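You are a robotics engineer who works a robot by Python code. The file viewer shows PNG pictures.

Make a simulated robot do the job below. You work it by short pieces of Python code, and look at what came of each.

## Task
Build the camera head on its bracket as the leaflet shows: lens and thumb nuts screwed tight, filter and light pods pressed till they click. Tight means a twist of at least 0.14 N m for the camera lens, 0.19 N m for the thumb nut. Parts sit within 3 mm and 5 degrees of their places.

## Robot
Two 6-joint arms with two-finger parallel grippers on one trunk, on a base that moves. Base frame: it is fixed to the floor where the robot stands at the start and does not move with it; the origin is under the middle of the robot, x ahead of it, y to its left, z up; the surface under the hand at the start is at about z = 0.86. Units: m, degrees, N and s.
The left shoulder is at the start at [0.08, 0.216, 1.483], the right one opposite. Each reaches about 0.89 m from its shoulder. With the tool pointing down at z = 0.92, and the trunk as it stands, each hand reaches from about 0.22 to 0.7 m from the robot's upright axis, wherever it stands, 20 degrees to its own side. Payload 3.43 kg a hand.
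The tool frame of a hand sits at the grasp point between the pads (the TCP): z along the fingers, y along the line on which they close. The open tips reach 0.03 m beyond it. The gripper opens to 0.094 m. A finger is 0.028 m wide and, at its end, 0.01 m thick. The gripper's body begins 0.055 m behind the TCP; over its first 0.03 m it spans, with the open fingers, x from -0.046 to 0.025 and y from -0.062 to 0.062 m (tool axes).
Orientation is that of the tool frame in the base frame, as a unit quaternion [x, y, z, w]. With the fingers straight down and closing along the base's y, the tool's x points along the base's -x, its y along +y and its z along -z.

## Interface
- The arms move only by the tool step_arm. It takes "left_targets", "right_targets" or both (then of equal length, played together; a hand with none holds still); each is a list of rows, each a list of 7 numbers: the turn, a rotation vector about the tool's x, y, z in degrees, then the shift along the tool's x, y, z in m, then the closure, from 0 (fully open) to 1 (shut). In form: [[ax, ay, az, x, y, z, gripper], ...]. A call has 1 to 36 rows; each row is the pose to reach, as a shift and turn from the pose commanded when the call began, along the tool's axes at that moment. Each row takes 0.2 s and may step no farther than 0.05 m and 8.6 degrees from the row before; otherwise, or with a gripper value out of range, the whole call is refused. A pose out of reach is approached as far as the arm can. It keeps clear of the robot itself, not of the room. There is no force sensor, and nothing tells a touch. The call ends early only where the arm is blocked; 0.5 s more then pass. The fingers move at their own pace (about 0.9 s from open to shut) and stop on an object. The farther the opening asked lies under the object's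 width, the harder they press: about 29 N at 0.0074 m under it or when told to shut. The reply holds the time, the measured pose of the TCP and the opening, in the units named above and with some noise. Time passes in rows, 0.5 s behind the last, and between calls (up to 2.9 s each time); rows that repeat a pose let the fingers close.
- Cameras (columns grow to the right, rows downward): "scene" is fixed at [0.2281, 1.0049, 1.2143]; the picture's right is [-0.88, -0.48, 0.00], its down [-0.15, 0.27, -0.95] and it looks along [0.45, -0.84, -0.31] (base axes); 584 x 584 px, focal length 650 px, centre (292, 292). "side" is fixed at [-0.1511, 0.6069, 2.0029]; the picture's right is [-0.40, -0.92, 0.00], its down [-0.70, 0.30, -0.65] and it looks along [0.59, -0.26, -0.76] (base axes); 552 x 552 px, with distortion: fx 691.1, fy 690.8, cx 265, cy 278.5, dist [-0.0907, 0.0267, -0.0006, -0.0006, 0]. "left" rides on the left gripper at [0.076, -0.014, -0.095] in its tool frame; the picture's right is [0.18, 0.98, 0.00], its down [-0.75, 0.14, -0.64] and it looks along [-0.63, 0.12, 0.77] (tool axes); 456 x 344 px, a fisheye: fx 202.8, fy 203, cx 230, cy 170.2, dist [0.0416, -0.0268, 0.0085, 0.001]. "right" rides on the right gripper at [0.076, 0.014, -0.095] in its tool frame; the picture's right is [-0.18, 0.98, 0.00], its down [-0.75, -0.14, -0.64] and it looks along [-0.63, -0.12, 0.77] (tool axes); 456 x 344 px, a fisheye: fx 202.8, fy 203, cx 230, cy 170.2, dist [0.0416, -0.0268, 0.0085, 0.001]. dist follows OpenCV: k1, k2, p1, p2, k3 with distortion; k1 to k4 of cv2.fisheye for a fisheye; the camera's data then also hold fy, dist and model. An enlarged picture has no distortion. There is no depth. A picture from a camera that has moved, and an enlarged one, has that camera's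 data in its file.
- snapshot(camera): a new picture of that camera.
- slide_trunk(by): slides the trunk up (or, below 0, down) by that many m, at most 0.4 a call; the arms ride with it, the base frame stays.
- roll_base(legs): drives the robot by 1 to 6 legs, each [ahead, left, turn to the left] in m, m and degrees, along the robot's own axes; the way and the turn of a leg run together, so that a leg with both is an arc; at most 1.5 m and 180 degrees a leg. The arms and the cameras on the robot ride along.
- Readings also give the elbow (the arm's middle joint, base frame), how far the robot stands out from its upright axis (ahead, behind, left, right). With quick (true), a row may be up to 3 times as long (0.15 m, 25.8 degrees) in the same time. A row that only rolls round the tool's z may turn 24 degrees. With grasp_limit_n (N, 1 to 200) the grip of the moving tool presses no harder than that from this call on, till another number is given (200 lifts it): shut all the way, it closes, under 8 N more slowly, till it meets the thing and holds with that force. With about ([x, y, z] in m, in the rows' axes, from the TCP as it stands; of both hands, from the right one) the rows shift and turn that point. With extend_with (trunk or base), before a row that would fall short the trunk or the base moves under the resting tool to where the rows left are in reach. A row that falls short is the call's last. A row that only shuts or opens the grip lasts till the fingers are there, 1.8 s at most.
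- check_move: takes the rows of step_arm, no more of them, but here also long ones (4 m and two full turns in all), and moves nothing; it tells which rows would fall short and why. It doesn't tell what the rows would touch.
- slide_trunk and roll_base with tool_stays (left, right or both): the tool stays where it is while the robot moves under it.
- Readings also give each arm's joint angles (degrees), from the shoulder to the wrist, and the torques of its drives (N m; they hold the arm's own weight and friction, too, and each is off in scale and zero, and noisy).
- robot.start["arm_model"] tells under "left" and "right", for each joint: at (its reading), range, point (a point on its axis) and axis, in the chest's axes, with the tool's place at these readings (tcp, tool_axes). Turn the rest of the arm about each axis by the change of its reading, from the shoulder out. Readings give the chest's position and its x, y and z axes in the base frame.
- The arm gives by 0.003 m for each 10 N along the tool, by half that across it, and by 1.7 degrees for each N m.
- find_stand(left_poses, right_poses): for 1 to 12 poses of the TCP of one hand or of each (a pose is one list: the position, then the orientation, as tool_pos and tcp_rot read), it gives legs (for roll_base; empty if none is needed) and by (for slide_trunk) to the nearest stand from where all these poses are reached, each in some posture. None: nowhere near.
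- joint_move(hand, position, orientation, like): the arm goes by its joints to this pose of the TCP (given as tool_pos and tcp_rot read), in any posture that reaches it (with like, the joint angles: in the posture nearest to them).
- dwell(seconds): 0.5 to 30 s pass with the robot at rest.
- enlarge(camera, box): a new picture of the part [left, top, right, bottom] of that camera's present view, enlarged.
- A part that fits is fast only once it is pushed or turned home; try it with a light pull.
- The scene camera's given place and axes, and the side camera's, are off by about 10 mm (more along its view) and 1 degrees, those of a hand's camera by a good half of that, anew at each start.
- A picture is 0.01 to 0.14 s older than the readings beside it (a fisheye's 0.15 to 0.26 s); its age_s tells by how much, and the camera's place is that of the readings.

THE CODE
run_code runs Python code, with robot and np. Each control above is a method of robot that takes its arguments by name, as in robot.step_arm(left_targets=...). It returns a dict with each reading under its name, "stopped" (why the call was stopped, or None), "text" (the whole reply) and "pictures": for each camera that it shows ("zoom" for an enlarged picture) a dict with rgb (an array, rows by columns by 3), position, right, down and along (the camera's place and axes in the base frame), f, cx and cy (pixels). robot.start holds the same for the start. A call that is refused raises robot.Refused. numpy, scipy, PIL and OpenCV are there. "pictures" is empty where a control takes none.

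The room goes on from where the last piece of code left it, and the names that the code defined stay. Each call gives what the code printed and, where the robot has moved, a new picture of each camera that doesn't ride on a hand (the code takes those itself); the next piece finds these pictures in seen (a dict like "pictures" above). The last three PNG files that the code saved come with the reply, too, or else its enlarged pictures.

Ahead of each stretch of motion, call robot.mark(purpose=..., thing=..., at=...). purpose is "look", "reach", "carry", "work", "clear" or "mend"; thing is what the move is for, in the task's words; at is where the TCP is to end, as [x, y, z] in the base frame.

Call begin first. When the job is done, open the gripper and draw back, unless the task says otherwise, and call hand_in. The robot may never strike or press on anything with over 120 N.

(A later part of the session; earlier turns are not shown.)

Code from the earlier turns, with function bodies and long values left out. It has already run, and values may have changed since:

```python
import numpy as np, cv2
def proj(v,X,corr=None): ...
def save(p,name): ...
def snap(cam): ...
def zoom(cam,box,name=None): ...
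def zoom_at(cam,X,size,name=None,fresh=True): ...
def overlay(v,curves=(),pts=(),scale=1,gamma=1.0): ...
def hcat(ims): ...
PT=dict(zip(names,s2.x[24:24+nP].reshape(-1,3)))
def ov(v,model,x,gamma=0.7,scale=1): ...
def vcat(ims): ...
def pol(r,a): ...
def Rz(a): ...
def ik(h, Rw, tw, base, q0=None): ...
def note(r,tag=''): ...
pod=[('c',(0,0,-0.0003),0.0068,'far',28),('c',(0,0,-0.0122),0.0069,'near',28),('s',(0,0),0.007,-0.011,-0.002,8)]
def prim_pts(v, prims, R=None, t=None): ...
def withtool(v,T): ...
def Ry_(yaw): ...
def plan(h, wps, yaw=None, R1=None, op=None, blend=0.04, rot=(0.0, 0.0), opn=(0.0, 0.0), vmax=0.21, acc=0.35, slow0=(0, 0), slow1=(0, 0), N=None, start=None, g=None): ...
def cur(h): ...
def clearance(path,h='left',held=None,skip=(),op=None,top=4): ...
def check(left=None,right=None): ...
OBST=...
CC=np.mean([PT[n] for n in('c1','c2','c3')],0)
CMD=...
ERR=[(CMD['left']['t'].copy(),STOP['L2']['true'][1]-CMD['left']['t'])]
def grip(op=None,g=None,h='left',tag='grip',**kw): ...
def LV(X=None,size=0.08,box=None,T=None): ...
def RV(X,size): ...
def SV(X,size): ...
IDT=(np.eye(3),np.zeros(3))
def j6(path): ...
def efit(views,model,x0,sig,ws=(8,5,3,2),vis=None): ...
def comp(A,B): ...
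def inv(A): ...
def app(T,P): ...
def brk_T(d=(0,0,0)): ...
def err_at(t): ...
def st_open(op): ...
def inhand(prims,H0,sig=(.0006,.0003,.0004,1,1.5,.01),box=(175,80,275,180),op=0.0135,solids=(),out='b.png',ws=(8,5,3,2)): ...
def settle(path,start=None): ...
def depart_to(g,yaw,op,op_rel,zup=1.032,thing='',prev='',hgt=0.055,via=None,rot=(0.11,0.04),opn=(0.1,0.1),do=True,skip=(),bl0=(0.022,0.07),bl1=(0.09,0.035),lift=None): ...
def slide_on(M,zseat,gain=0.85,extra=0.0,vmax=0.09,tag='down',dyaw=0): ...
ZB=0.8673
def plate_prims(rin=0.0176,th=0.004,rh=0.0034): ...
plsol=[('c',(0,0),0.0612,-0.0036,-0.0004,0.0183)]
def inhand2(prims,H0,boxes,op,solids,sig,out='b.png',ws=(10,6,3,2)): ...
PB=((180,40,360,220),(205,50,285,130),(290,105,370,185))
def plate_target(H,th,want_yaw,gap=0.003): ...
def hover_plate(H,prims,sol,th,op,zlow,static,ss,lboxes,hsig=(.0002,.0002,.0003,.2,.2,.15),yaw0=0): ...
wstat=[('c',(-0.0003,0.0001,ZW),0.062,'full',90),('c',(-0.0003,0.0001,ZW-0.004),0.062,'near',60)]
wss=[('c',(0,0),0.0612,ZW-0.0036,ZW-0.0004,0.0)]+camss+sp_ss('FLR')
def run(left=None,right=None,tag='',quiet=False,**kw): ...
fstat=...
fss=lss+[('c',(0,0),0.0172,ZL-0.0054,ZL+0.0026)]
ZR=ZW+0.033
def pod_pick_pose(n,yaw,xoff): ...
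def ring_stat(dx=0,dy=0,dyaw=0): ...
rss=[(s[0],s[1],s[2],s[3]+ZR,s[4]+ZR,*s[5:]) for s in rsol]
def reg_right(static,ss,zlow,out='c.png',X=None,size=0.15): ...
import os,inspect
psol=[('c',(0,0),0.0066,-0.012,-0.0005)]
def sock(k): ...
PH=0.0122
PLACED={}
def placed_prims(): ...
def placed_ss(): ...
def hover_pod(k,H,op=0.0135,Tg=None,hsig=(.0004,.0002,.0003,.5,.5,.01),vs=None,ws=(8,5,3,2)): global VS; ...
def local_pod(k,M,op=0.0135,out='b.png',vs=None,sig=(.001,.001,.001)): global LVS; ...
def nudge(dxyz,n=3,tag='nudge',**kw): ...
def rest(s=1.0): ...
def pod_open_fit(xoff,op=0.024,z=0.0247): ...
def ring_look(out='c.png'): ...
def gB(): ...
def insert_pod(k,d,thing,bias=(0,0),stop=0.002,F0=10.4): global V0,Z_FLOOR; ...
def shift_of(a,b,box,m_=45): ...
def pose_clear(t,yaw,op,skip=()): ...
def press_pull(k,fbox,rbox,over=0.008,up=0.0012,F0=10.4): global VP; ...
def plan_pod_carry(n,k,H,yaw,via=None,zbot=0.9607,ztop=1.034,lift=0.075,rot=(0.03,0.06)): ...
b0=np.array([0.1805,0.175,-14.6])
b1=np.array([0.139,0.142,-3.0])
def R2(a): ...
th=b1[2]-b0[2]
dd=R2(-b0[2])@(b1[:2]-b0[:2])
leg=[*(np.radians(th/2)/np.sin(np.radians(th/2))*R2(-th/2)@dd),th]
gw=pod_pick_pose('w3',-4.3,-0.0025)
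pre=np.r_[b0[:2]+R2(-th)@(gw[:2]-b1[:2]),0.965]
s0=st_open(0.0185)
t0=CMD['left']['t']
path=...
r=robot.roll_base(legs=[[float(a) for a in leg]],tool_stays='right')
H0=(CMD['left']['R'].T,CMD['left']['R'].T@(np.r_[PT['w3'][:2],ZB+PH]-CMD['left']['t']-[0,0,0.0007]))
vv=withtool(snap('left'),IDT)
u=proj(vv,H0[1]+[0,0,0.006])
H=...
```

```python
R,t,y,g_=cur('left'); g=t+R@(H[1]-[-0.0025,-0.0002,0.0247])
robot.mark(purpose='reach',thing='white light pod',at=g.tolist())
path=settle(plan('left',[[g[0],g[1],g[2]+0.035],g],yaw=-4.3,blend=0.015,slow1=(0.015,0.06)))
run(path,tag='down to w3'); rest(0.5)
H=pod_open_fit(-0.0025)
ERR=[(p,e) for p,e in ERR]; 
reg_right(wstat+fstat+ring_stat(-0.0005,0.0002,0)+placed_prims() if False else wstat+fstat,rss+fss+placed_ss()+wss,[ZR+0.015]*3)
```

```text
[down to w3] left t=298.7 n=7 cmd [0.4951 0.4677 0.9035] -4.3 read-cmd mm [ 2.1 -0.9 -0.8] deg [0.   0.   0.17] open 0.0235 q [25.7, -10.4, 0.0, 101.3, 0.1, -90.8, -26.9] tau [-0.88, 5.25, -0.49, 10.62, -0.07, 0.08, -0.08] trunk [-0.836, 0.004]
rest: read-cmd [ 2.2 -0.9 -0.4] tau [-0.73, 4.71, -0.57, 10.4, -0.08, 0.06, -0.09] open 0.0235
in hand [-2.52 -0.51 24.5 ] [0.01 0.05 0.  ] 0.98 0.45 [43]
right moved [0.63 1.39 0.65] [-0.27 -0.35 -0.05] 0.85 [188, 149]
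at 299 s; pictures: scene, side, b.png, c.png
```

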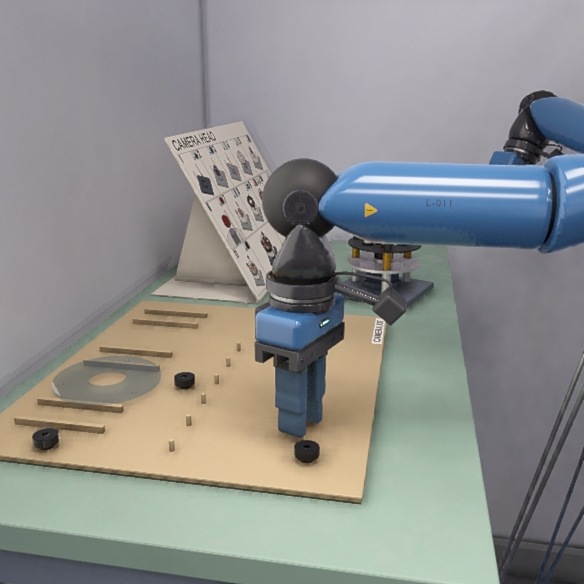

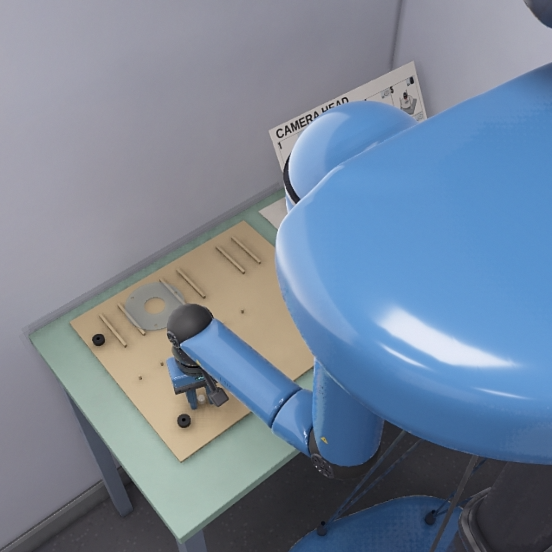

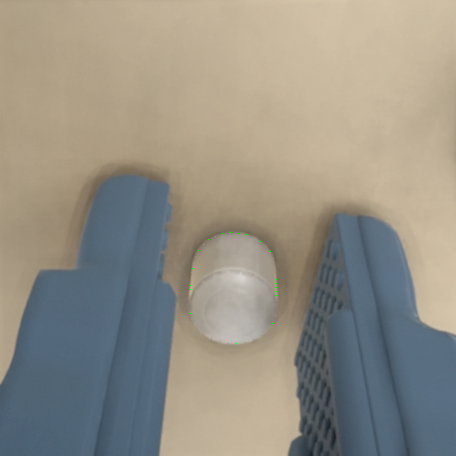

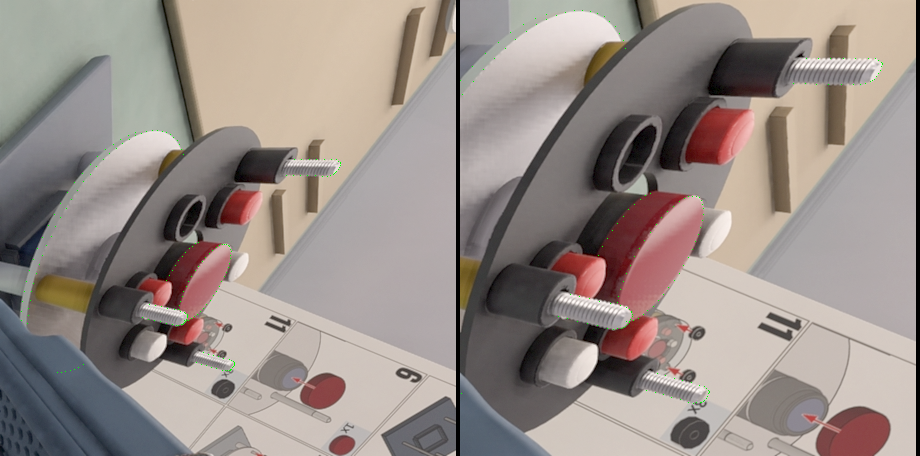

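```python
CMD['left']['t']=CMD['left']['t']+[0.0015,0,-0.0003]
RO=np.array([-0.0005,0.0002]); EB=np.array([0.0006,-0.0011,0.0008])
grip(g=1.0)
HP=pod_open_fit(-0.0025,op=0.0125)
path,tt,cl=plan_pod_carry('w3',3,HP,-4.3,via=[0.528,0.12,1.032],ztop=1.032,lift=0.07)
assert cl[0][1]>2.5
robot.mark(purpose='carry',thing='white light pod',at=(tt-[0,0,0.0105]).tolist())
run(path,tag='carry w3'); rest(0.6)
M=hover_pod(3,HP,Tg=gB(),ws=(14,10,6,4,2)); d=local_pod(3,M)
```

```text
[grip] left t=300.0 n=1 cmd [0.4966 0.4677 0.9032] -4.3 read-cmd mm [ 0.9 -0.9 -0.4] deg [-0.   -0.11  0.17] open 0.0126 q [25.7, -10.4, 0.0, 101.2, 0.0, -90.8, -26.9] tau [-0.53, 5.08, -0.5, 10.25, -0.08, 0.03, -0.08] trunk [-0.836, 0.004]
in hand [-2.73  0.07 24.63] [ 0.01  0.01 -0.  ] 0.74 0.23 [23]
21 [ 0.5467 -0.0233  0.9967] [('held:so3', np.float64(4.7), 20), ('hand:p2', np.float64(7.0), 20), ('hand:lens', np.float64(7.0), 20), ('hand:p4', np.float64(8.5), 20), ('held:ringpl', np.float64(9.7), 20), ('held:lens', np.float64(10.3), 19)] every row is in reach j4 min 76 j6 min -112.1 j7 -27..46
[carry w3] left t=304.5 n=21 cmd [ 0.5467 -0.0233  0.9967] -4.3 read-cmd mm [ 0.4 -1.   2.9] deg [-0.   -0.11  0.17] open 0.0125 q [-47.1, 22.8, 0.0, 77.2, 0.0, -99.9, 45.9] tau [-0.19, 14.85, -0.4, 9.83, -0.09, 0.17, -0.13] trunk [-0.836, 0.004]
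rest: read-cmd [ 0.6 -1.1  2.6] tau [-0.61, 14.54, -0.57, 10.34, -0.07, 0.02, -0.08] open 0.0125
fit 0.82 0.43 [360, 408, 172, 315] | tool-cmd mm [ 1.64 -0.19  0.64] deg [-0.09 -0.07  0.04] sd [0.14 0.16 0.16] | right [-0.03  0.29 -0.07] | bracket [-0.63  0.17] -0.08
   held in tool [-2.81  0.   25.02] d [ 0.07 -0.07 -0.  ] | world [551.18 -23.77 972.36] tilt [-0.17 -0.13] yaw 0.04
   pod foot - socket floor (mm) [1.3  0.75 9.96]
local: foot-floor [ 0.86  0.64 10.32] sd [0.08 0.07 0.09] shifts [-0.04 -0.01  0.09 -0.35  0.07 -0.09] 0.81 0.43 [134, 130, 87]
at 305 s; pictures: scene, side, a.png, b.png
```

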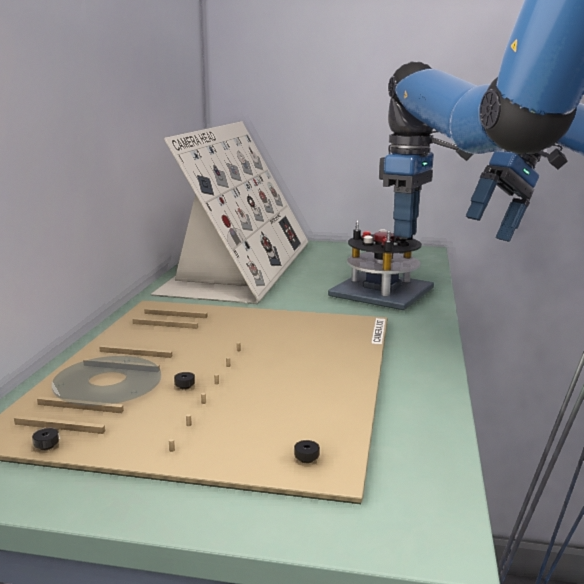

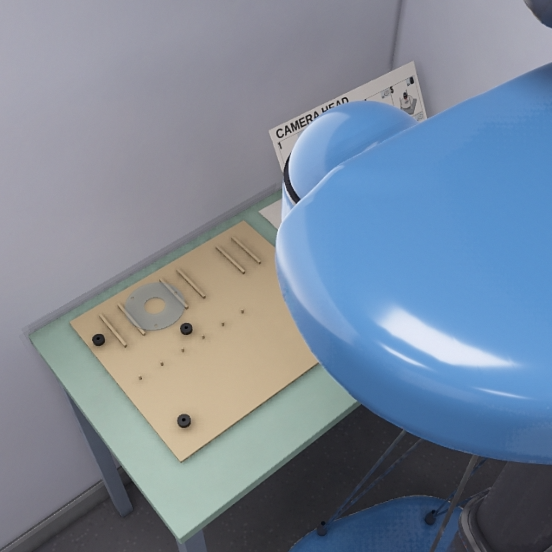

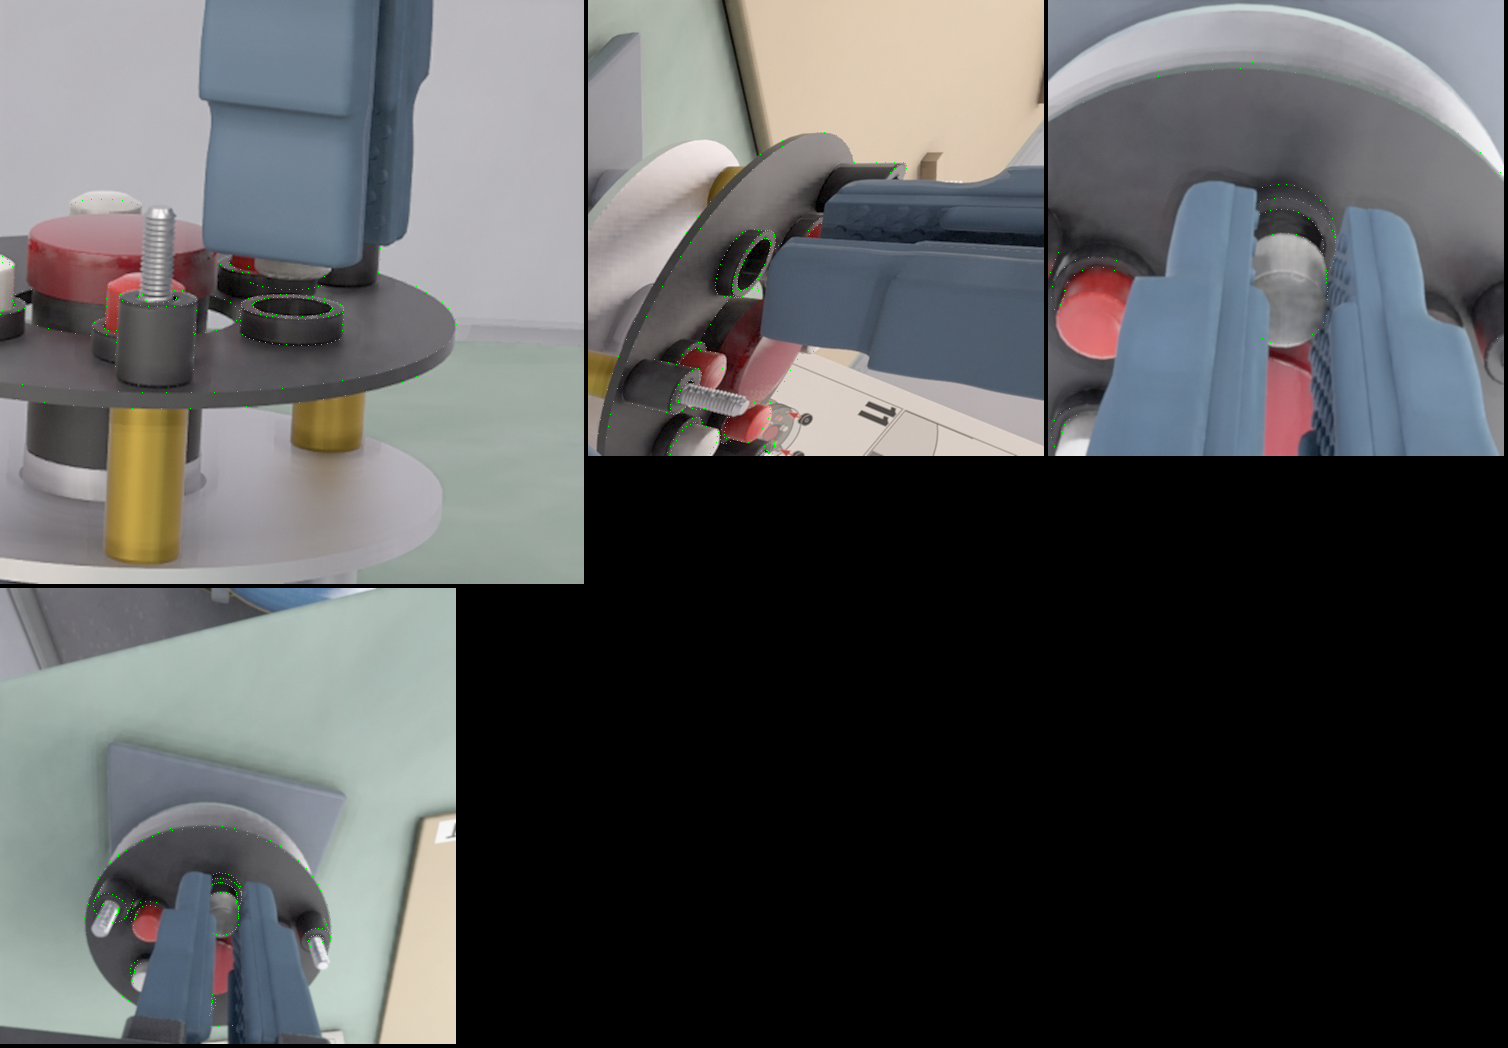

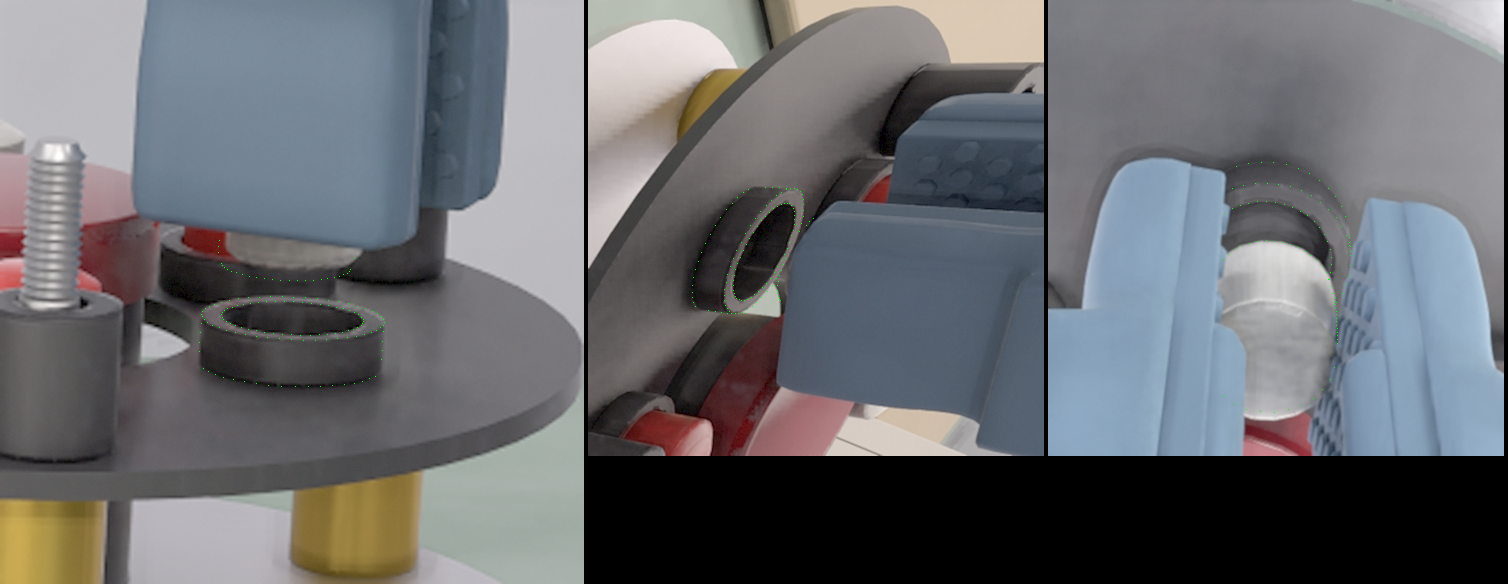

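```python
def local_multi(k,M,ss=(-1,0,0.8,1.5,2.3)):
    global LVS
    X=np.r_[sock(k),0.958]; vs=[SV(X,0.05),RV(X,0.05),LV(box=[195,95,260,160])]
    ray_=M['T'][0]@np.array([0.588,-0.103,-1.0])
    for s in ss:
        dv=ray_*s*1e-3; M2=dict(M); M2['T']=(M['T'][0],M['T'][1]+dv); M2['W']=(M['W'][0],M['W'][1]+dv); M2['d']=M['d']+dv
        print(s,end=' '); d=local_pod(k,M2,vs=[dict(v) for v in vs],out='b.png' if s==1.5 else 'd.png',sig=(.0005,.0005,.0005))
local_multi(3,M); os.remove('d.png')
```

```text
-1 local: foot-floor [1.82 0.77 8.51] sd [0.09 0.07 0.08] shifts [-0.04 -0.01  0.1  -0.33  0.05 -0.01] 0.81 0.42 [129, 109, 86]
0 local: foot-floor [ 0.89  0.64 10.31] sd [0.08 0.07 0.09] shifts [-0.04 -0.02  0.09 -0.35  0.07 -0.1 ] 0.82 0.41 [133, 131, 85]
0.8 local: foot-floor [ 0.24  0.47 11.54] sd [0.06 0.06 0.04] shifts [-0.04 -0.02  0.06 -0.35  0.14 -0.15] 0.8 0.43 [149, 136, 88]
1.5 local: foot-floor [ 0.24  0.47 11.56] sd [0.06 0.06 0.04] shifts [-0.04 -0.02  0.06 -0.35  0.17 -0.21] 0.81 0.44 [149, 136, 87]
2.3 local: foot-floor [ 0.24  0.48 11.58] sd [0.06 0.06 0.05] shifts [-0.04 -0.02  0.06 -0.35  0.2  -0.25] 0.81 0.44 [149, 136, 86]
at 305 s; pictures: b.png
```

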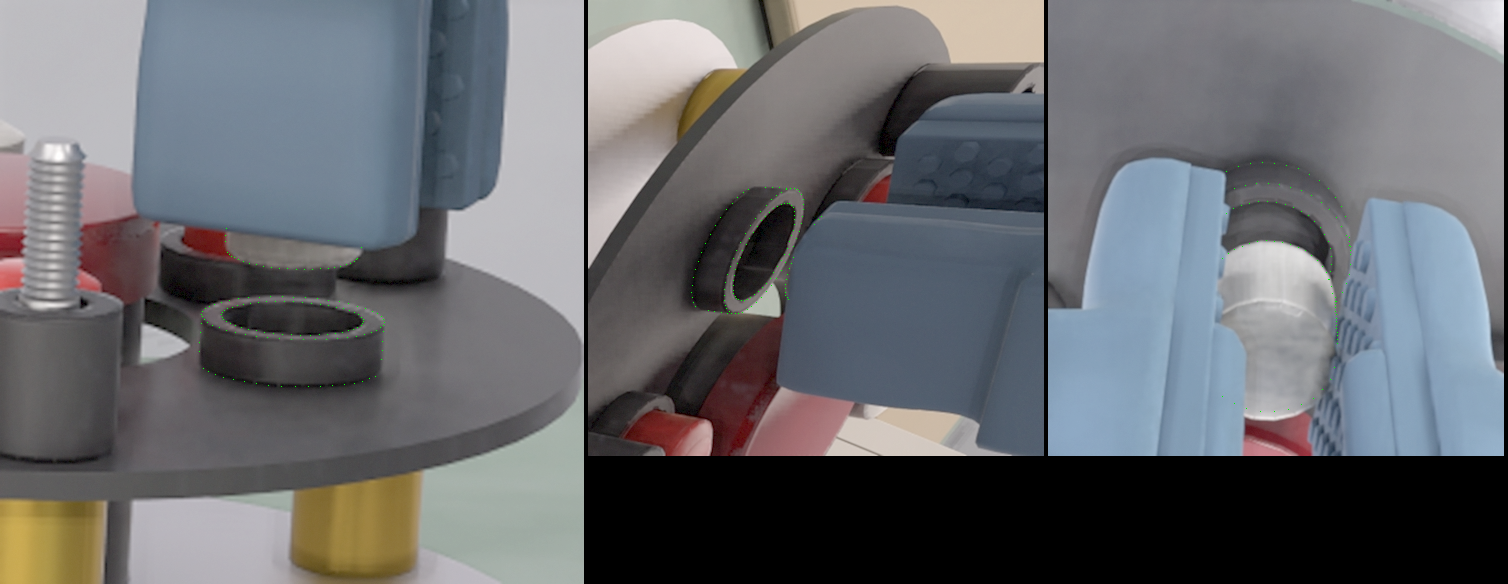

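```python
r=insert_pod(3,np.array([0.0001,0.00035,0.01155]),'white light pod')
F=(10.4-r['left_joint torques'][3])/0.315
os.replace('b.png','c.png')
if abs(F)<2.5: press_pull(3,(120,10,520,130),(280,400,584,500),up=0.002)
```

```text
[insert] left t=306.9 n=9 cmd [ 0.5466 -0.0237  0.9872] -4.3 read-cmd mm [ 1.7 -1.1  1.8] deg [-0.   -0.11  0.17] open 0.0125 q [-47.2, 22.9, 0.0, 75.4, 0.0, -98.2, 46.0] tau [-0.61, 15.18, -0.41, 10.52, -0.09, 0.12, -0.04] trunk [-0.836, 0.004]
F -0.4
press F 18.0 [-0.63, 8.75, -0.55, 4.72, 0.05, 0.25, -0.14] finger (array([-0.1, 31.7]), 1.0) ring (array([0.5, 0.2]), 1.0) 0.0126
pull F 0.3 [-2.1, 15.12, -0.62, 10.32, 0.43, -0.04, -0.08] finger (array([  0.6, -10.9]), 1.0) ring (array([  1.8, -11.9]), 1.0)
at 309 s; pictures: scene, side, c.png, b.png
```

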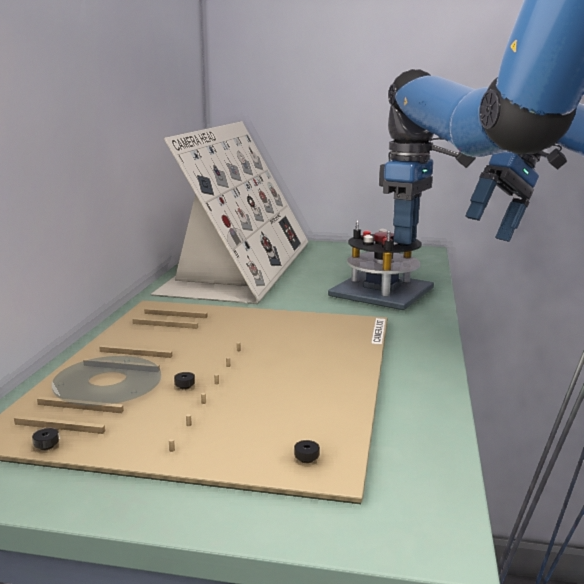

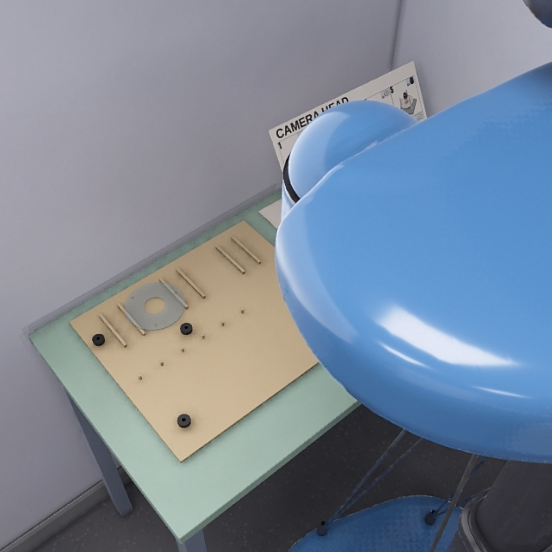

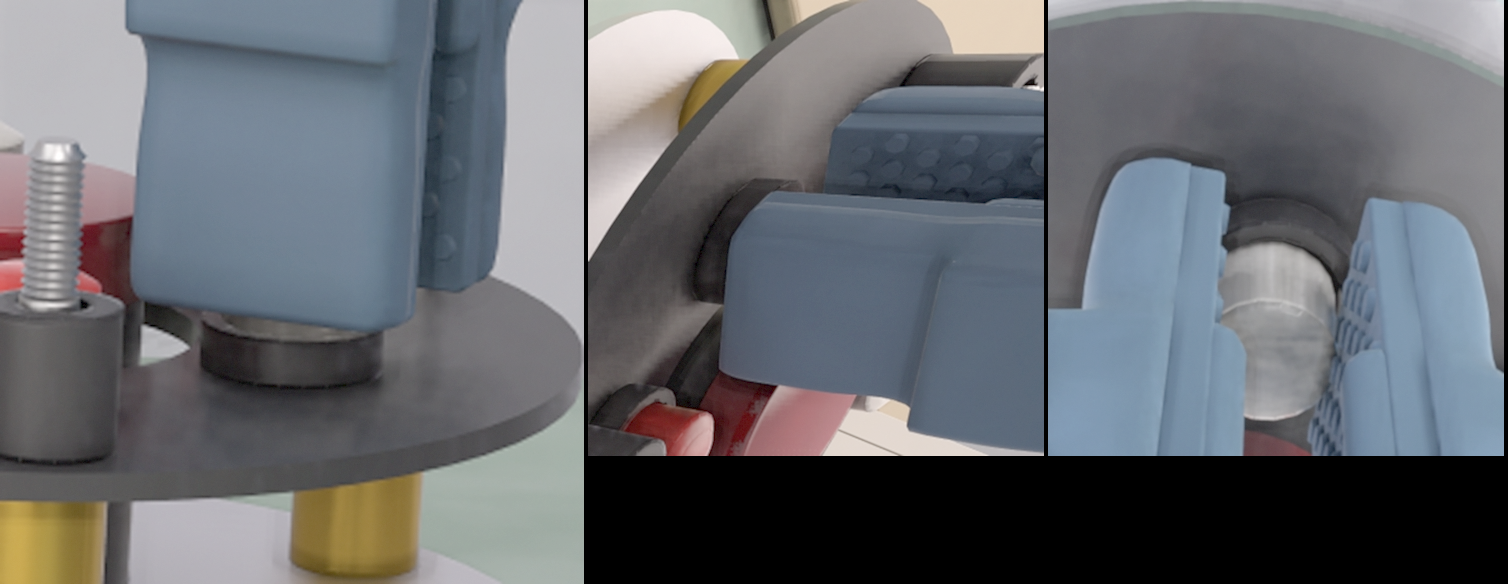

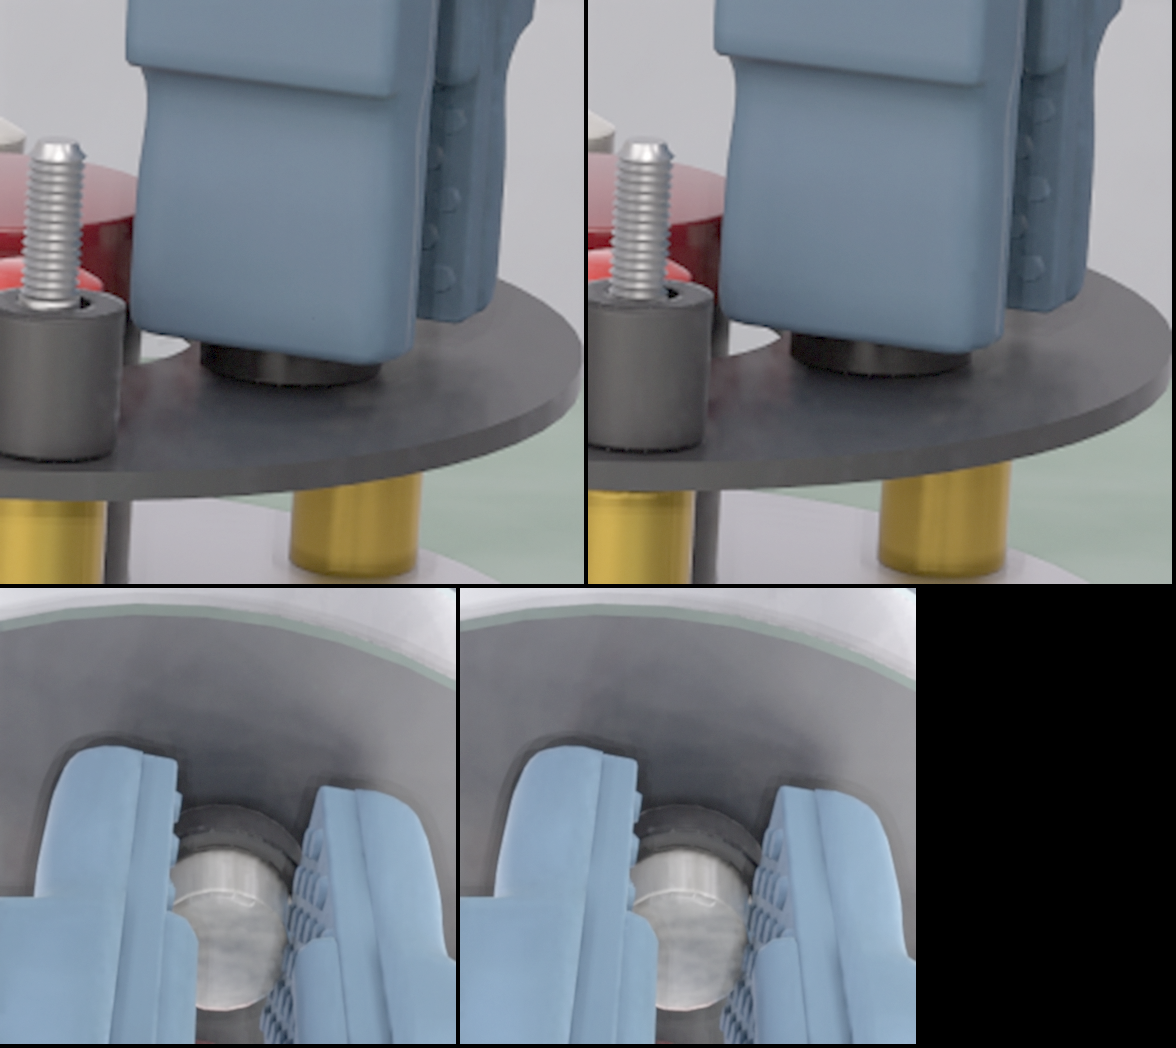

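```python
X=np.r_[sock(3),0.958]
r=nudge([0.0003,0.00028,0.0008],n=2,tag='pull'); v=SV(X,0.05); l1=LV(box=[195,95,260,160])
print('finger',shift_of(VP,v,(120,10,520,130)),'ring',shift_of(VP,v,(280,400,584,500)),shift_of(VP,v,(0,320,130,480)))
save(hcat([overlay(u,gamma=0.55) for u in(v,l1)]),'b.png')
print(plate_prims(0.022,0.004,0.0034)); print(plsol if not callable(plsol) else 'callable'); print(PB)
for k in ['cover','nL','nM','nN']: print(k,OBST[k])
print(CC,{k:PT[k] for k in PT if k[0]=='c' or k[0]=='n'})
for b in('bar0','bar1','bar2','bar3'):
    ks=[k for k in OBST if k.startswith(b+'_')]
    if ks: print(b,np.round(OBST[ks[0]],4),np.round(OBST[ks[-1]],4))
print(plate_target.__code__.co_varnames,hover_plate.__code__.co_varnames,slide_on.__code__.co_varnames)
```

```text
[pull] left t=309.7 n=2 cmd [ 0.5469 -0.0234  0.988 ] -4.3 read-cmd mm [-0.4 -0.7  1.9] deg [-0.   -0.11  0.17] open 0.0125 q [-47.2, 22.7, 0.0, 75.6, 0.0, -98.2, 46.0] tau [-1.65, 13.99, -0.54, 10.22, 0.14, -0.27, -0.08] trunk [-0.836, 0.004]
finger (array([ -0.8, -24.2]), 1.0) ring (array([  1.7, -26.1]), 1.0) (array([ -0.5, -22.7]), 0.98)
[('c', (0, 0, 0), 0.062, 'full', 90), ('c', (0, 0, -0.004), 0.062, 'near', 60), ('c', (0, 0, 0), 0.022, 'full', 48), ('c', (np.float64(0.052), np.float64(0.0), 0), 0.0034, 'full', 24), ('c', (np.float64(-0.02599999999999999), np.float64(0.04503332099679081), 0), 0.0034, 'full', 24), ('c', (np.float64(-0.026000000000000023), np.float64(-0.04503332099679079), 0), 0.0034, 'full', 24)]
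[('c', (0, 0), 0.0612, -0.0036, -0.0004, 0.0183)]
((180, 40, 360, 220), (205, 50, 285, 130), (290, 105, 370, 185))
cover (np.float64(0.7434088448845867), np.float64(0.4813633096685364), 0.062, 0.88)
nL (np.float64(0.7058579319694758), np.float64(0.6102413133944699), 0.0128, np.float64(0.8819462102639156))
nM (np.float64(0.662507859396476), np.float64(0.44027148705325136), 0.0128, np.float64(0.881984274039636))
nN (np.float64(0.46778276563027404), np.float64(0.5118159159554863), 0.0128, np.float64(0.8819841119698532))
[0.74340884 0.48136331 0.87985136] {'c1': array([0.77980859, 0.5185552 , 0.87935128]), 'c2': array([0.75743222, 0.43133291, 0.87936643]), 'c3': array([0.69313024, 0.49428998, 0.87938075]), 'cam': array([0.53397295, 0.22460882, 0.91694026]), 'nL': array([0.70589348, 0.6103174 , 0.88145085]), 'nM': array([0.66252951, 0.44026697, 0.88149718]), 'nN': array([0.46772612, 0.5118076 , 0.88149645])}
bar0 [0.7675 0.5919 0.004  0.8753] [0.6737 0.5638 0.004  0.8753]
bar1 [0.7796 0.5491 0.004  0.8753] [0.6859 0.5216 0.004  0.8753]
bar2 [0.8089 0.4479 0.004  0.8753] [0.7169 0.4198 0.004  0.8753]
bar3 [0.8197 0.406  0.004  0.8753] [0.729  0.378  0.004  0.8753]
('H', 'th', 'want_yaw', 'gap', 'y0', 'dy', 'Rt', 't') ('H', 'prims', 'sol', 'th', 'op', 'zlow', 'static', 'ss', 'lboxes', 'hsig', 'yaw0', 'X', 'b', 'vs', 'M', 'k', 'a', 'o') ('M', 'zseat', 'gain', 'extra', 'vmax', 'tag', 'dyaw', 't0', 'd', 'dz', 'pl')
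at 310 s; pictures: scene, side, b.png
```

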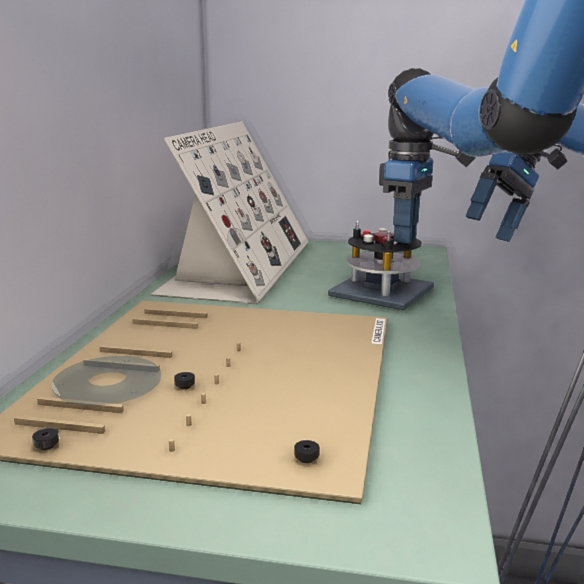

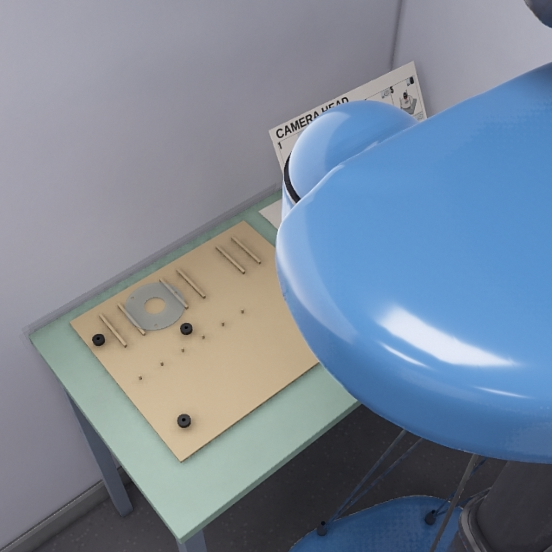

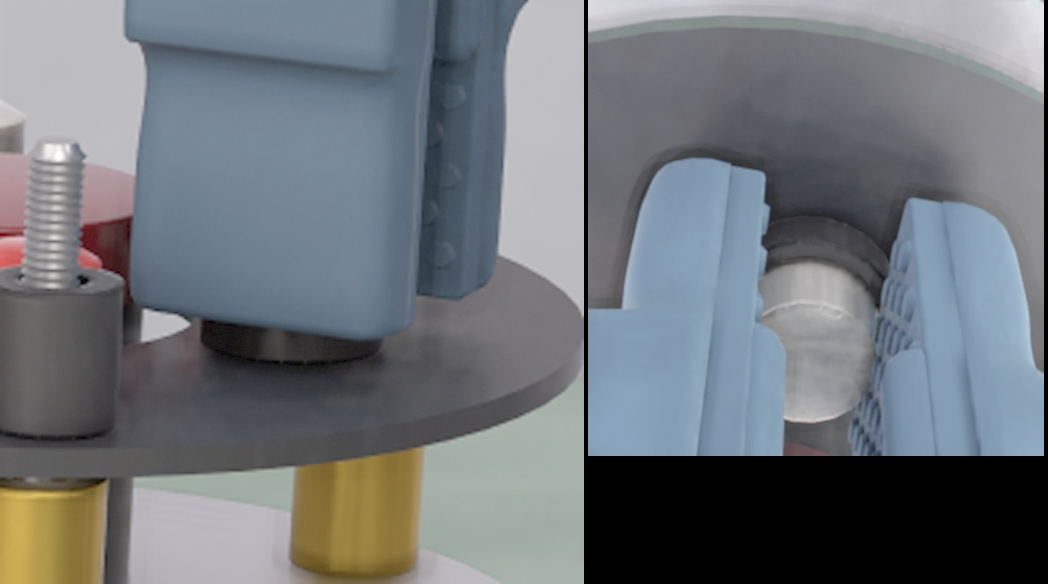

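```python
r=nudge([0.0001,0.0001,-0.0028],n=3,tag='set back')
PLACED[3]=ZR+PH; OBST['p3']=(*sock(3),0.007,ZR+0.015)
cprims=plate_prims(0.022,0.004,0.0034); csol=[('c',(0,0),0.0612,-0.0036,-0.0004,0.0227)]
Xc=np.r_[CC[:2],0.8793]; vs=[SV(Xc,0.15),zoom_at('side',Xc,0.15)]
def mcov(x,v): return prim_pts(v,plate_prims(x[4],0.004,0.0034),Rz(x[3]),x[:3])
x,q=efit(vs,mcov,[*Xc,45.6,0.022],[.001,.001,.0005,1,.0005]); print(x,q)
save(hcat([ov(v,mcov,x) for v in vs]),'b.png')
ERR=[(np.array([0.5467,-0.0233,0.9967]),np.array([0.0006,-0.0005,0.0015])),(np.array([0.4966,0.4677,0.9032]),np.array([-0.0001,-0.0004,0.0006])),(np.array([0.7107,0.3828,0.9036]),np.array([-0.0002,-0.0006,0.0006]))]
pa=225.6; yaw=pa-270; tt=np.r_[np.array(CC[:2])+pol(0.0395,pa),0.8753-0.001+0.0307]; g=tt-err_at(tt); print(tt,g)
print([(n,pose_clear(tt,yaw,0.052,('cover',))) for n in (0,)])
kw=dict(thing='clear cover',prev='white light pod',skip=('p3','cover'),bl0=(0.02,0.06),via=[0.565,0.08,1.03],zup=1.032,rot=(0.1,0.05),opn=(0.1,0.08))
p=depart_to(g,yaw,0.052,0.0185,do=False,**kw)
print(clearance(p,skip=('p3','so3','so4','so2','lens','ringpl','cover'),top=8),check(p))
for q in p: print(q[1].round(4),round(q[2],1),round(0.094*(1-q[3]),4))
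```

```text
[set back] left t=310.6 n=3 cmd [ 0.547  -0.0233  0.9852] -4.3 read-cmd mm [-0.  -1.2  1.5] deg [0.   0.   0.17] open 0.0125 q [-47.2, 22.8, 0.0, 75.1, 0.0, -97.8, 46.0] tau [-0.86, 15.0, -0.34, 10.43, -0.17, 0.21, -0.05] trunk [-0.836, 0.004]
[ 0.74361526  0.48125645  0.87936078 45.63411501  0.0219727 ] {'inl': 0.97, 'med': 0.14, 'sd': array([0.00007018, 0.0000513 , 0.00006235, 0.09084514, 0.00006367]), 'n': [159, 239]}
[0.71577214 0.45314164 0.905     ] [0.71596336 0.45373099 0.90439585]
[(0, (np.float64(5.5), 'nM'))]
20 [('hand:so3', np.float64(2.2), 0), ('hand:so2', np.float64(2.8), 0), ('hand:so4', np.float64(4.4), 0), ('hand:p2', np.float64(4.6), 0), ('hand:nM', np.float64(5.6), 17)] j4 min 56 j6 min -109.1 j7 -56..46
[('hand:p2', np.float64(4.6), 0), ('hand:nM', np.float64(5.6), 17), ('hand:p4', np.float64(6.1), 0), ('hand:bar2_21', np.float64(6.7), 18), ('hand:bar2_20', np.float64(10.2), 18), ('hand:bar2_19', np.float64(14.1), 18), ('hand:rodL', np.float64(16.3), 2), ('hand:slL', np.float64(17.6), 0)] every row is in reach
[ 0.547  -0.0233  0.994 ] -4.3 0.0185
[ 0.547  -0.0231  1.0142] -4.3 0.0185
[ 0.5495 -0.009   1.0272] -4.3 0.0185
[0.5552 0.0236 1.031 ] -4.3 0.0185
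[0.5637 0.0642 1.0292] -4.6 0.0188
[0.5756 0.1039 1.0248] -6.7 0.0209
[0.5902 0.1423 1.0182] -10.8 0.0243
[0.6055 0.1803 1.011 ] -15.9 0.0287
[0.6209 0.2184 1.0039] -20.9 0.0337
[0.6362 0.2564 0.9967] -26.0 0.0388
[0.6516 0.2944 0.9895] -31.1 0.0436
[0.667  0.3324 0.9823] -36.2 0.0477
[0.6823 0.3705 0.9751] -40.8 0.0506
[0.6975 0.408  0.9658] -43.6 0.052
[0.7104 0.44   0.9497] -44.4 0.052
[0.7158 0.4534 0.9283] -44.4 0.052
[0.716  0.4537 0.9127] -44.4 0.052
[0.716  0.4537 0.9067] -44.4 0.052
[0.716  0.4537 0.9048] -44.4 0.052
[0.716  0.4537 0.9044] -44.4 0.052
at 311 s; pictures: scene, side, b.png
```

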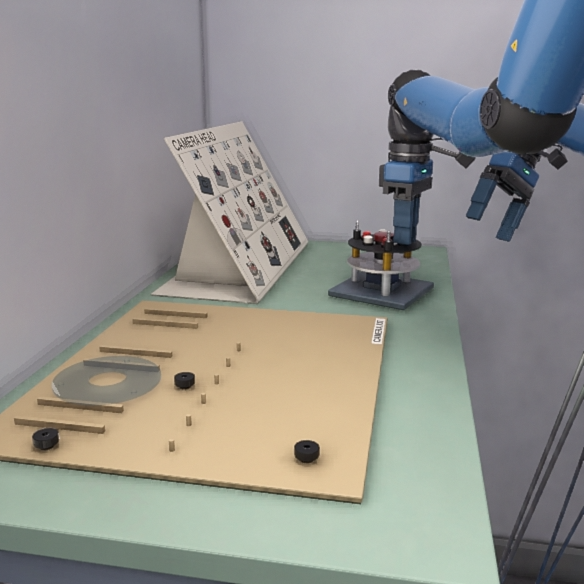

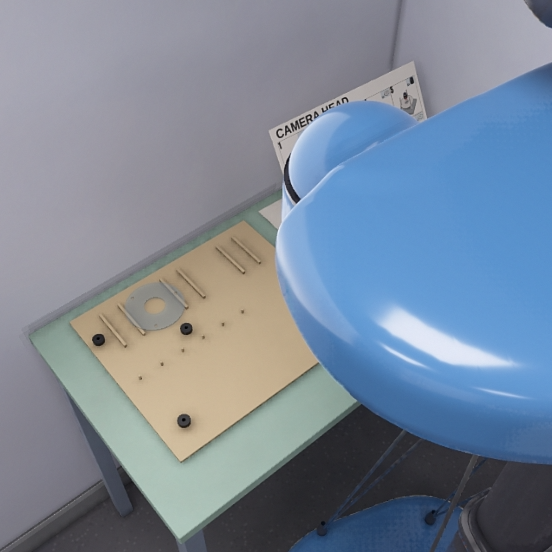

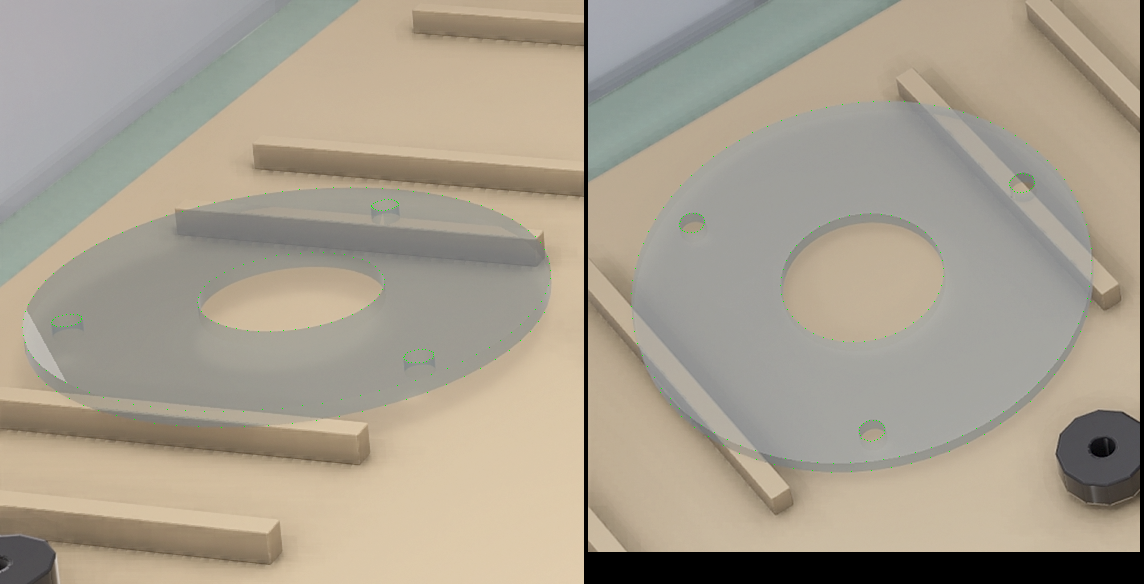

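```python
depart_to(g,yaw,0.052,0.0185,**kw); rest(0.5)
Hc0=comp(inv((Ry_(yaw),tt)),(Rz(45.6),np.r_[CC[:2],0.8793])); print(Hc0[1])
Hc=inhand2(cprims,Hc0,PB,0.052,csol,(.0015,.0015,.001,.3,.3,.6))
xr=ring_look()
```

```text
20 [('hand:so3', np.float64(2.2), 0), ('hand:so2', np.float64(2.8), 0), ('hand:so4', np.float64(4.4), 0), ('hand:p2', np.float64(4.6), 0), ('hand:nM', np.float64(5.6), 17)] j4 min 56 j6 min -109.1 j7 -56..46
[to clear cover] left t=316.0 n=20 cmd [0.716  0.4537 0.9044] -44.4 read-cmd mm [-0.4  0.5  0.2] deg [-0.11  0.04 -0.01] open 0.0525 q [14.5, 24.7, 0.0, 57.4, 0.2, -82.1, -56.1] tau [-0.95, 14.62, -0.6, 10.28, -0.16, 0.05, -0.04] trunk [-0.836, 0.004]
rest: read-cmd [-0.2  0.5  0.3] tau [-0.71, 15.07, -0.64, 9.77, -0.11, 0.09, -0.08] open 0.0525
[0.     0.0395 0.0257]
in hand [-0.37 39.48 25.72] [-0.11 -0.02 -0.19] 0.93 0.16 [186, 44, 60] sd [0.05 0.06 0.14 0.13 0.16 0.08]
ring [-0.52  0.24 -0.04 -0.02] 0.75 [416, 447]
at 317 s; pictures: scene, side, b.png, c.png
```

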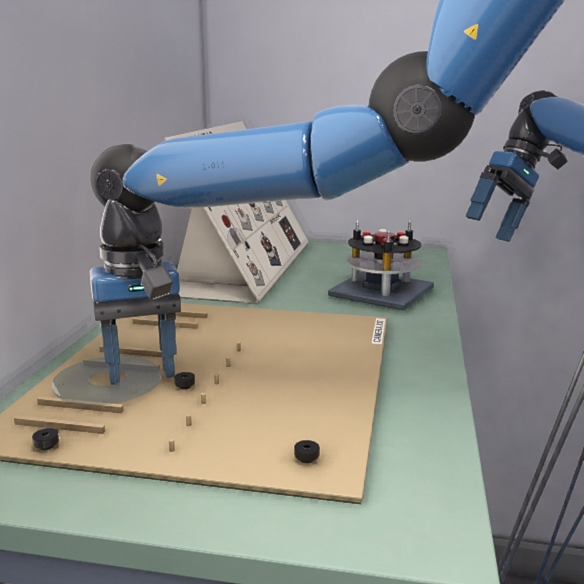

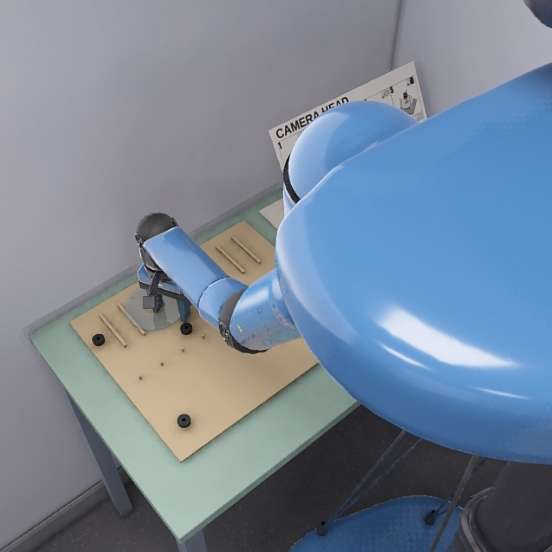

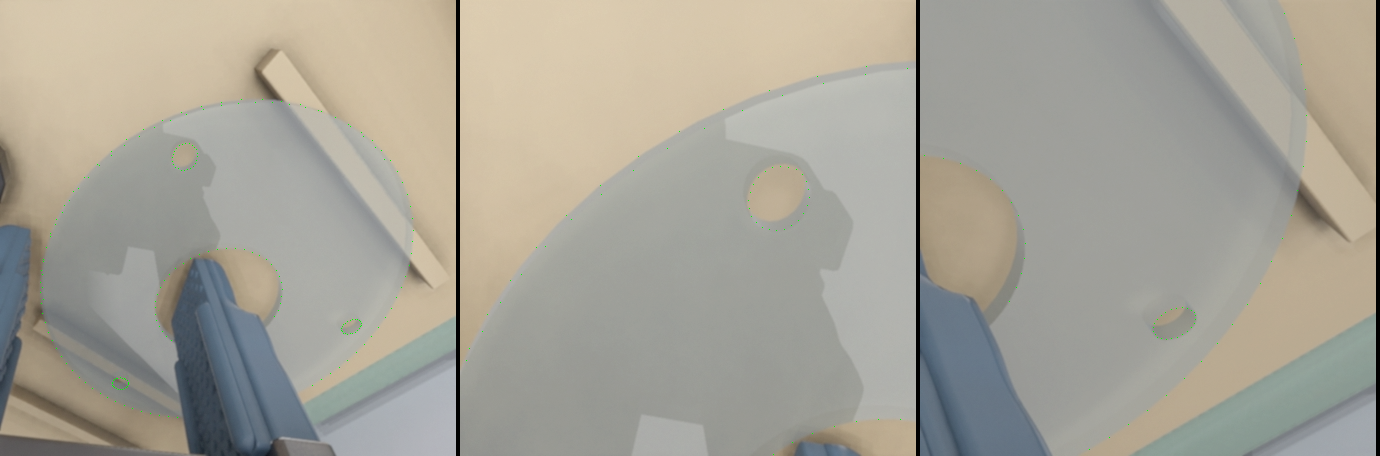

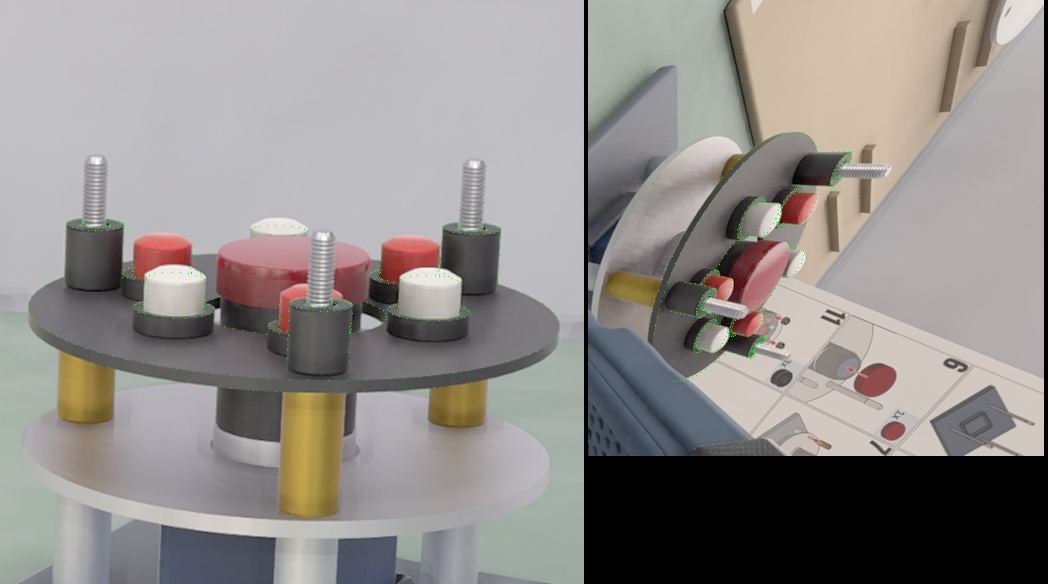

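```python
B=brk_T(xr[:3]); ims=[]
for k in range(6):
    c=app(B,np.r_[pol(0.034,60*k),ZR+PH]); vs=[SV(c,0.04),RV(c,0.04)]
    pr=[('c',(0,0,-0.0003),0.0069,'far',28),('s',(0,0),0.007,-0.006,-0.001,6),('c',(0,0,0.0018),0.0045,'far',20)]
    ims.append(overlay(vs[0],[prim_pts(vs[0],[('c',(0,0,0),0.007,'full',40)],np.eye(3),c)[0]],gamma=0.6)[130:430,140:440])
save(vcat([hcat(ims[:3]),hcat(ims[3:])]),'a.png')
z1=zoom('scene',[236,212,312,288]); z2=zoom('right',[250,130,370,250]) 
save(hcat([z1,z2]),'b.png'); save(cv2.resize(snap('right')['rgb'],None,fx=2,fy=2),'c.png')
```

```text
at 317 s; pictures: a.png, b.png, c.png
```

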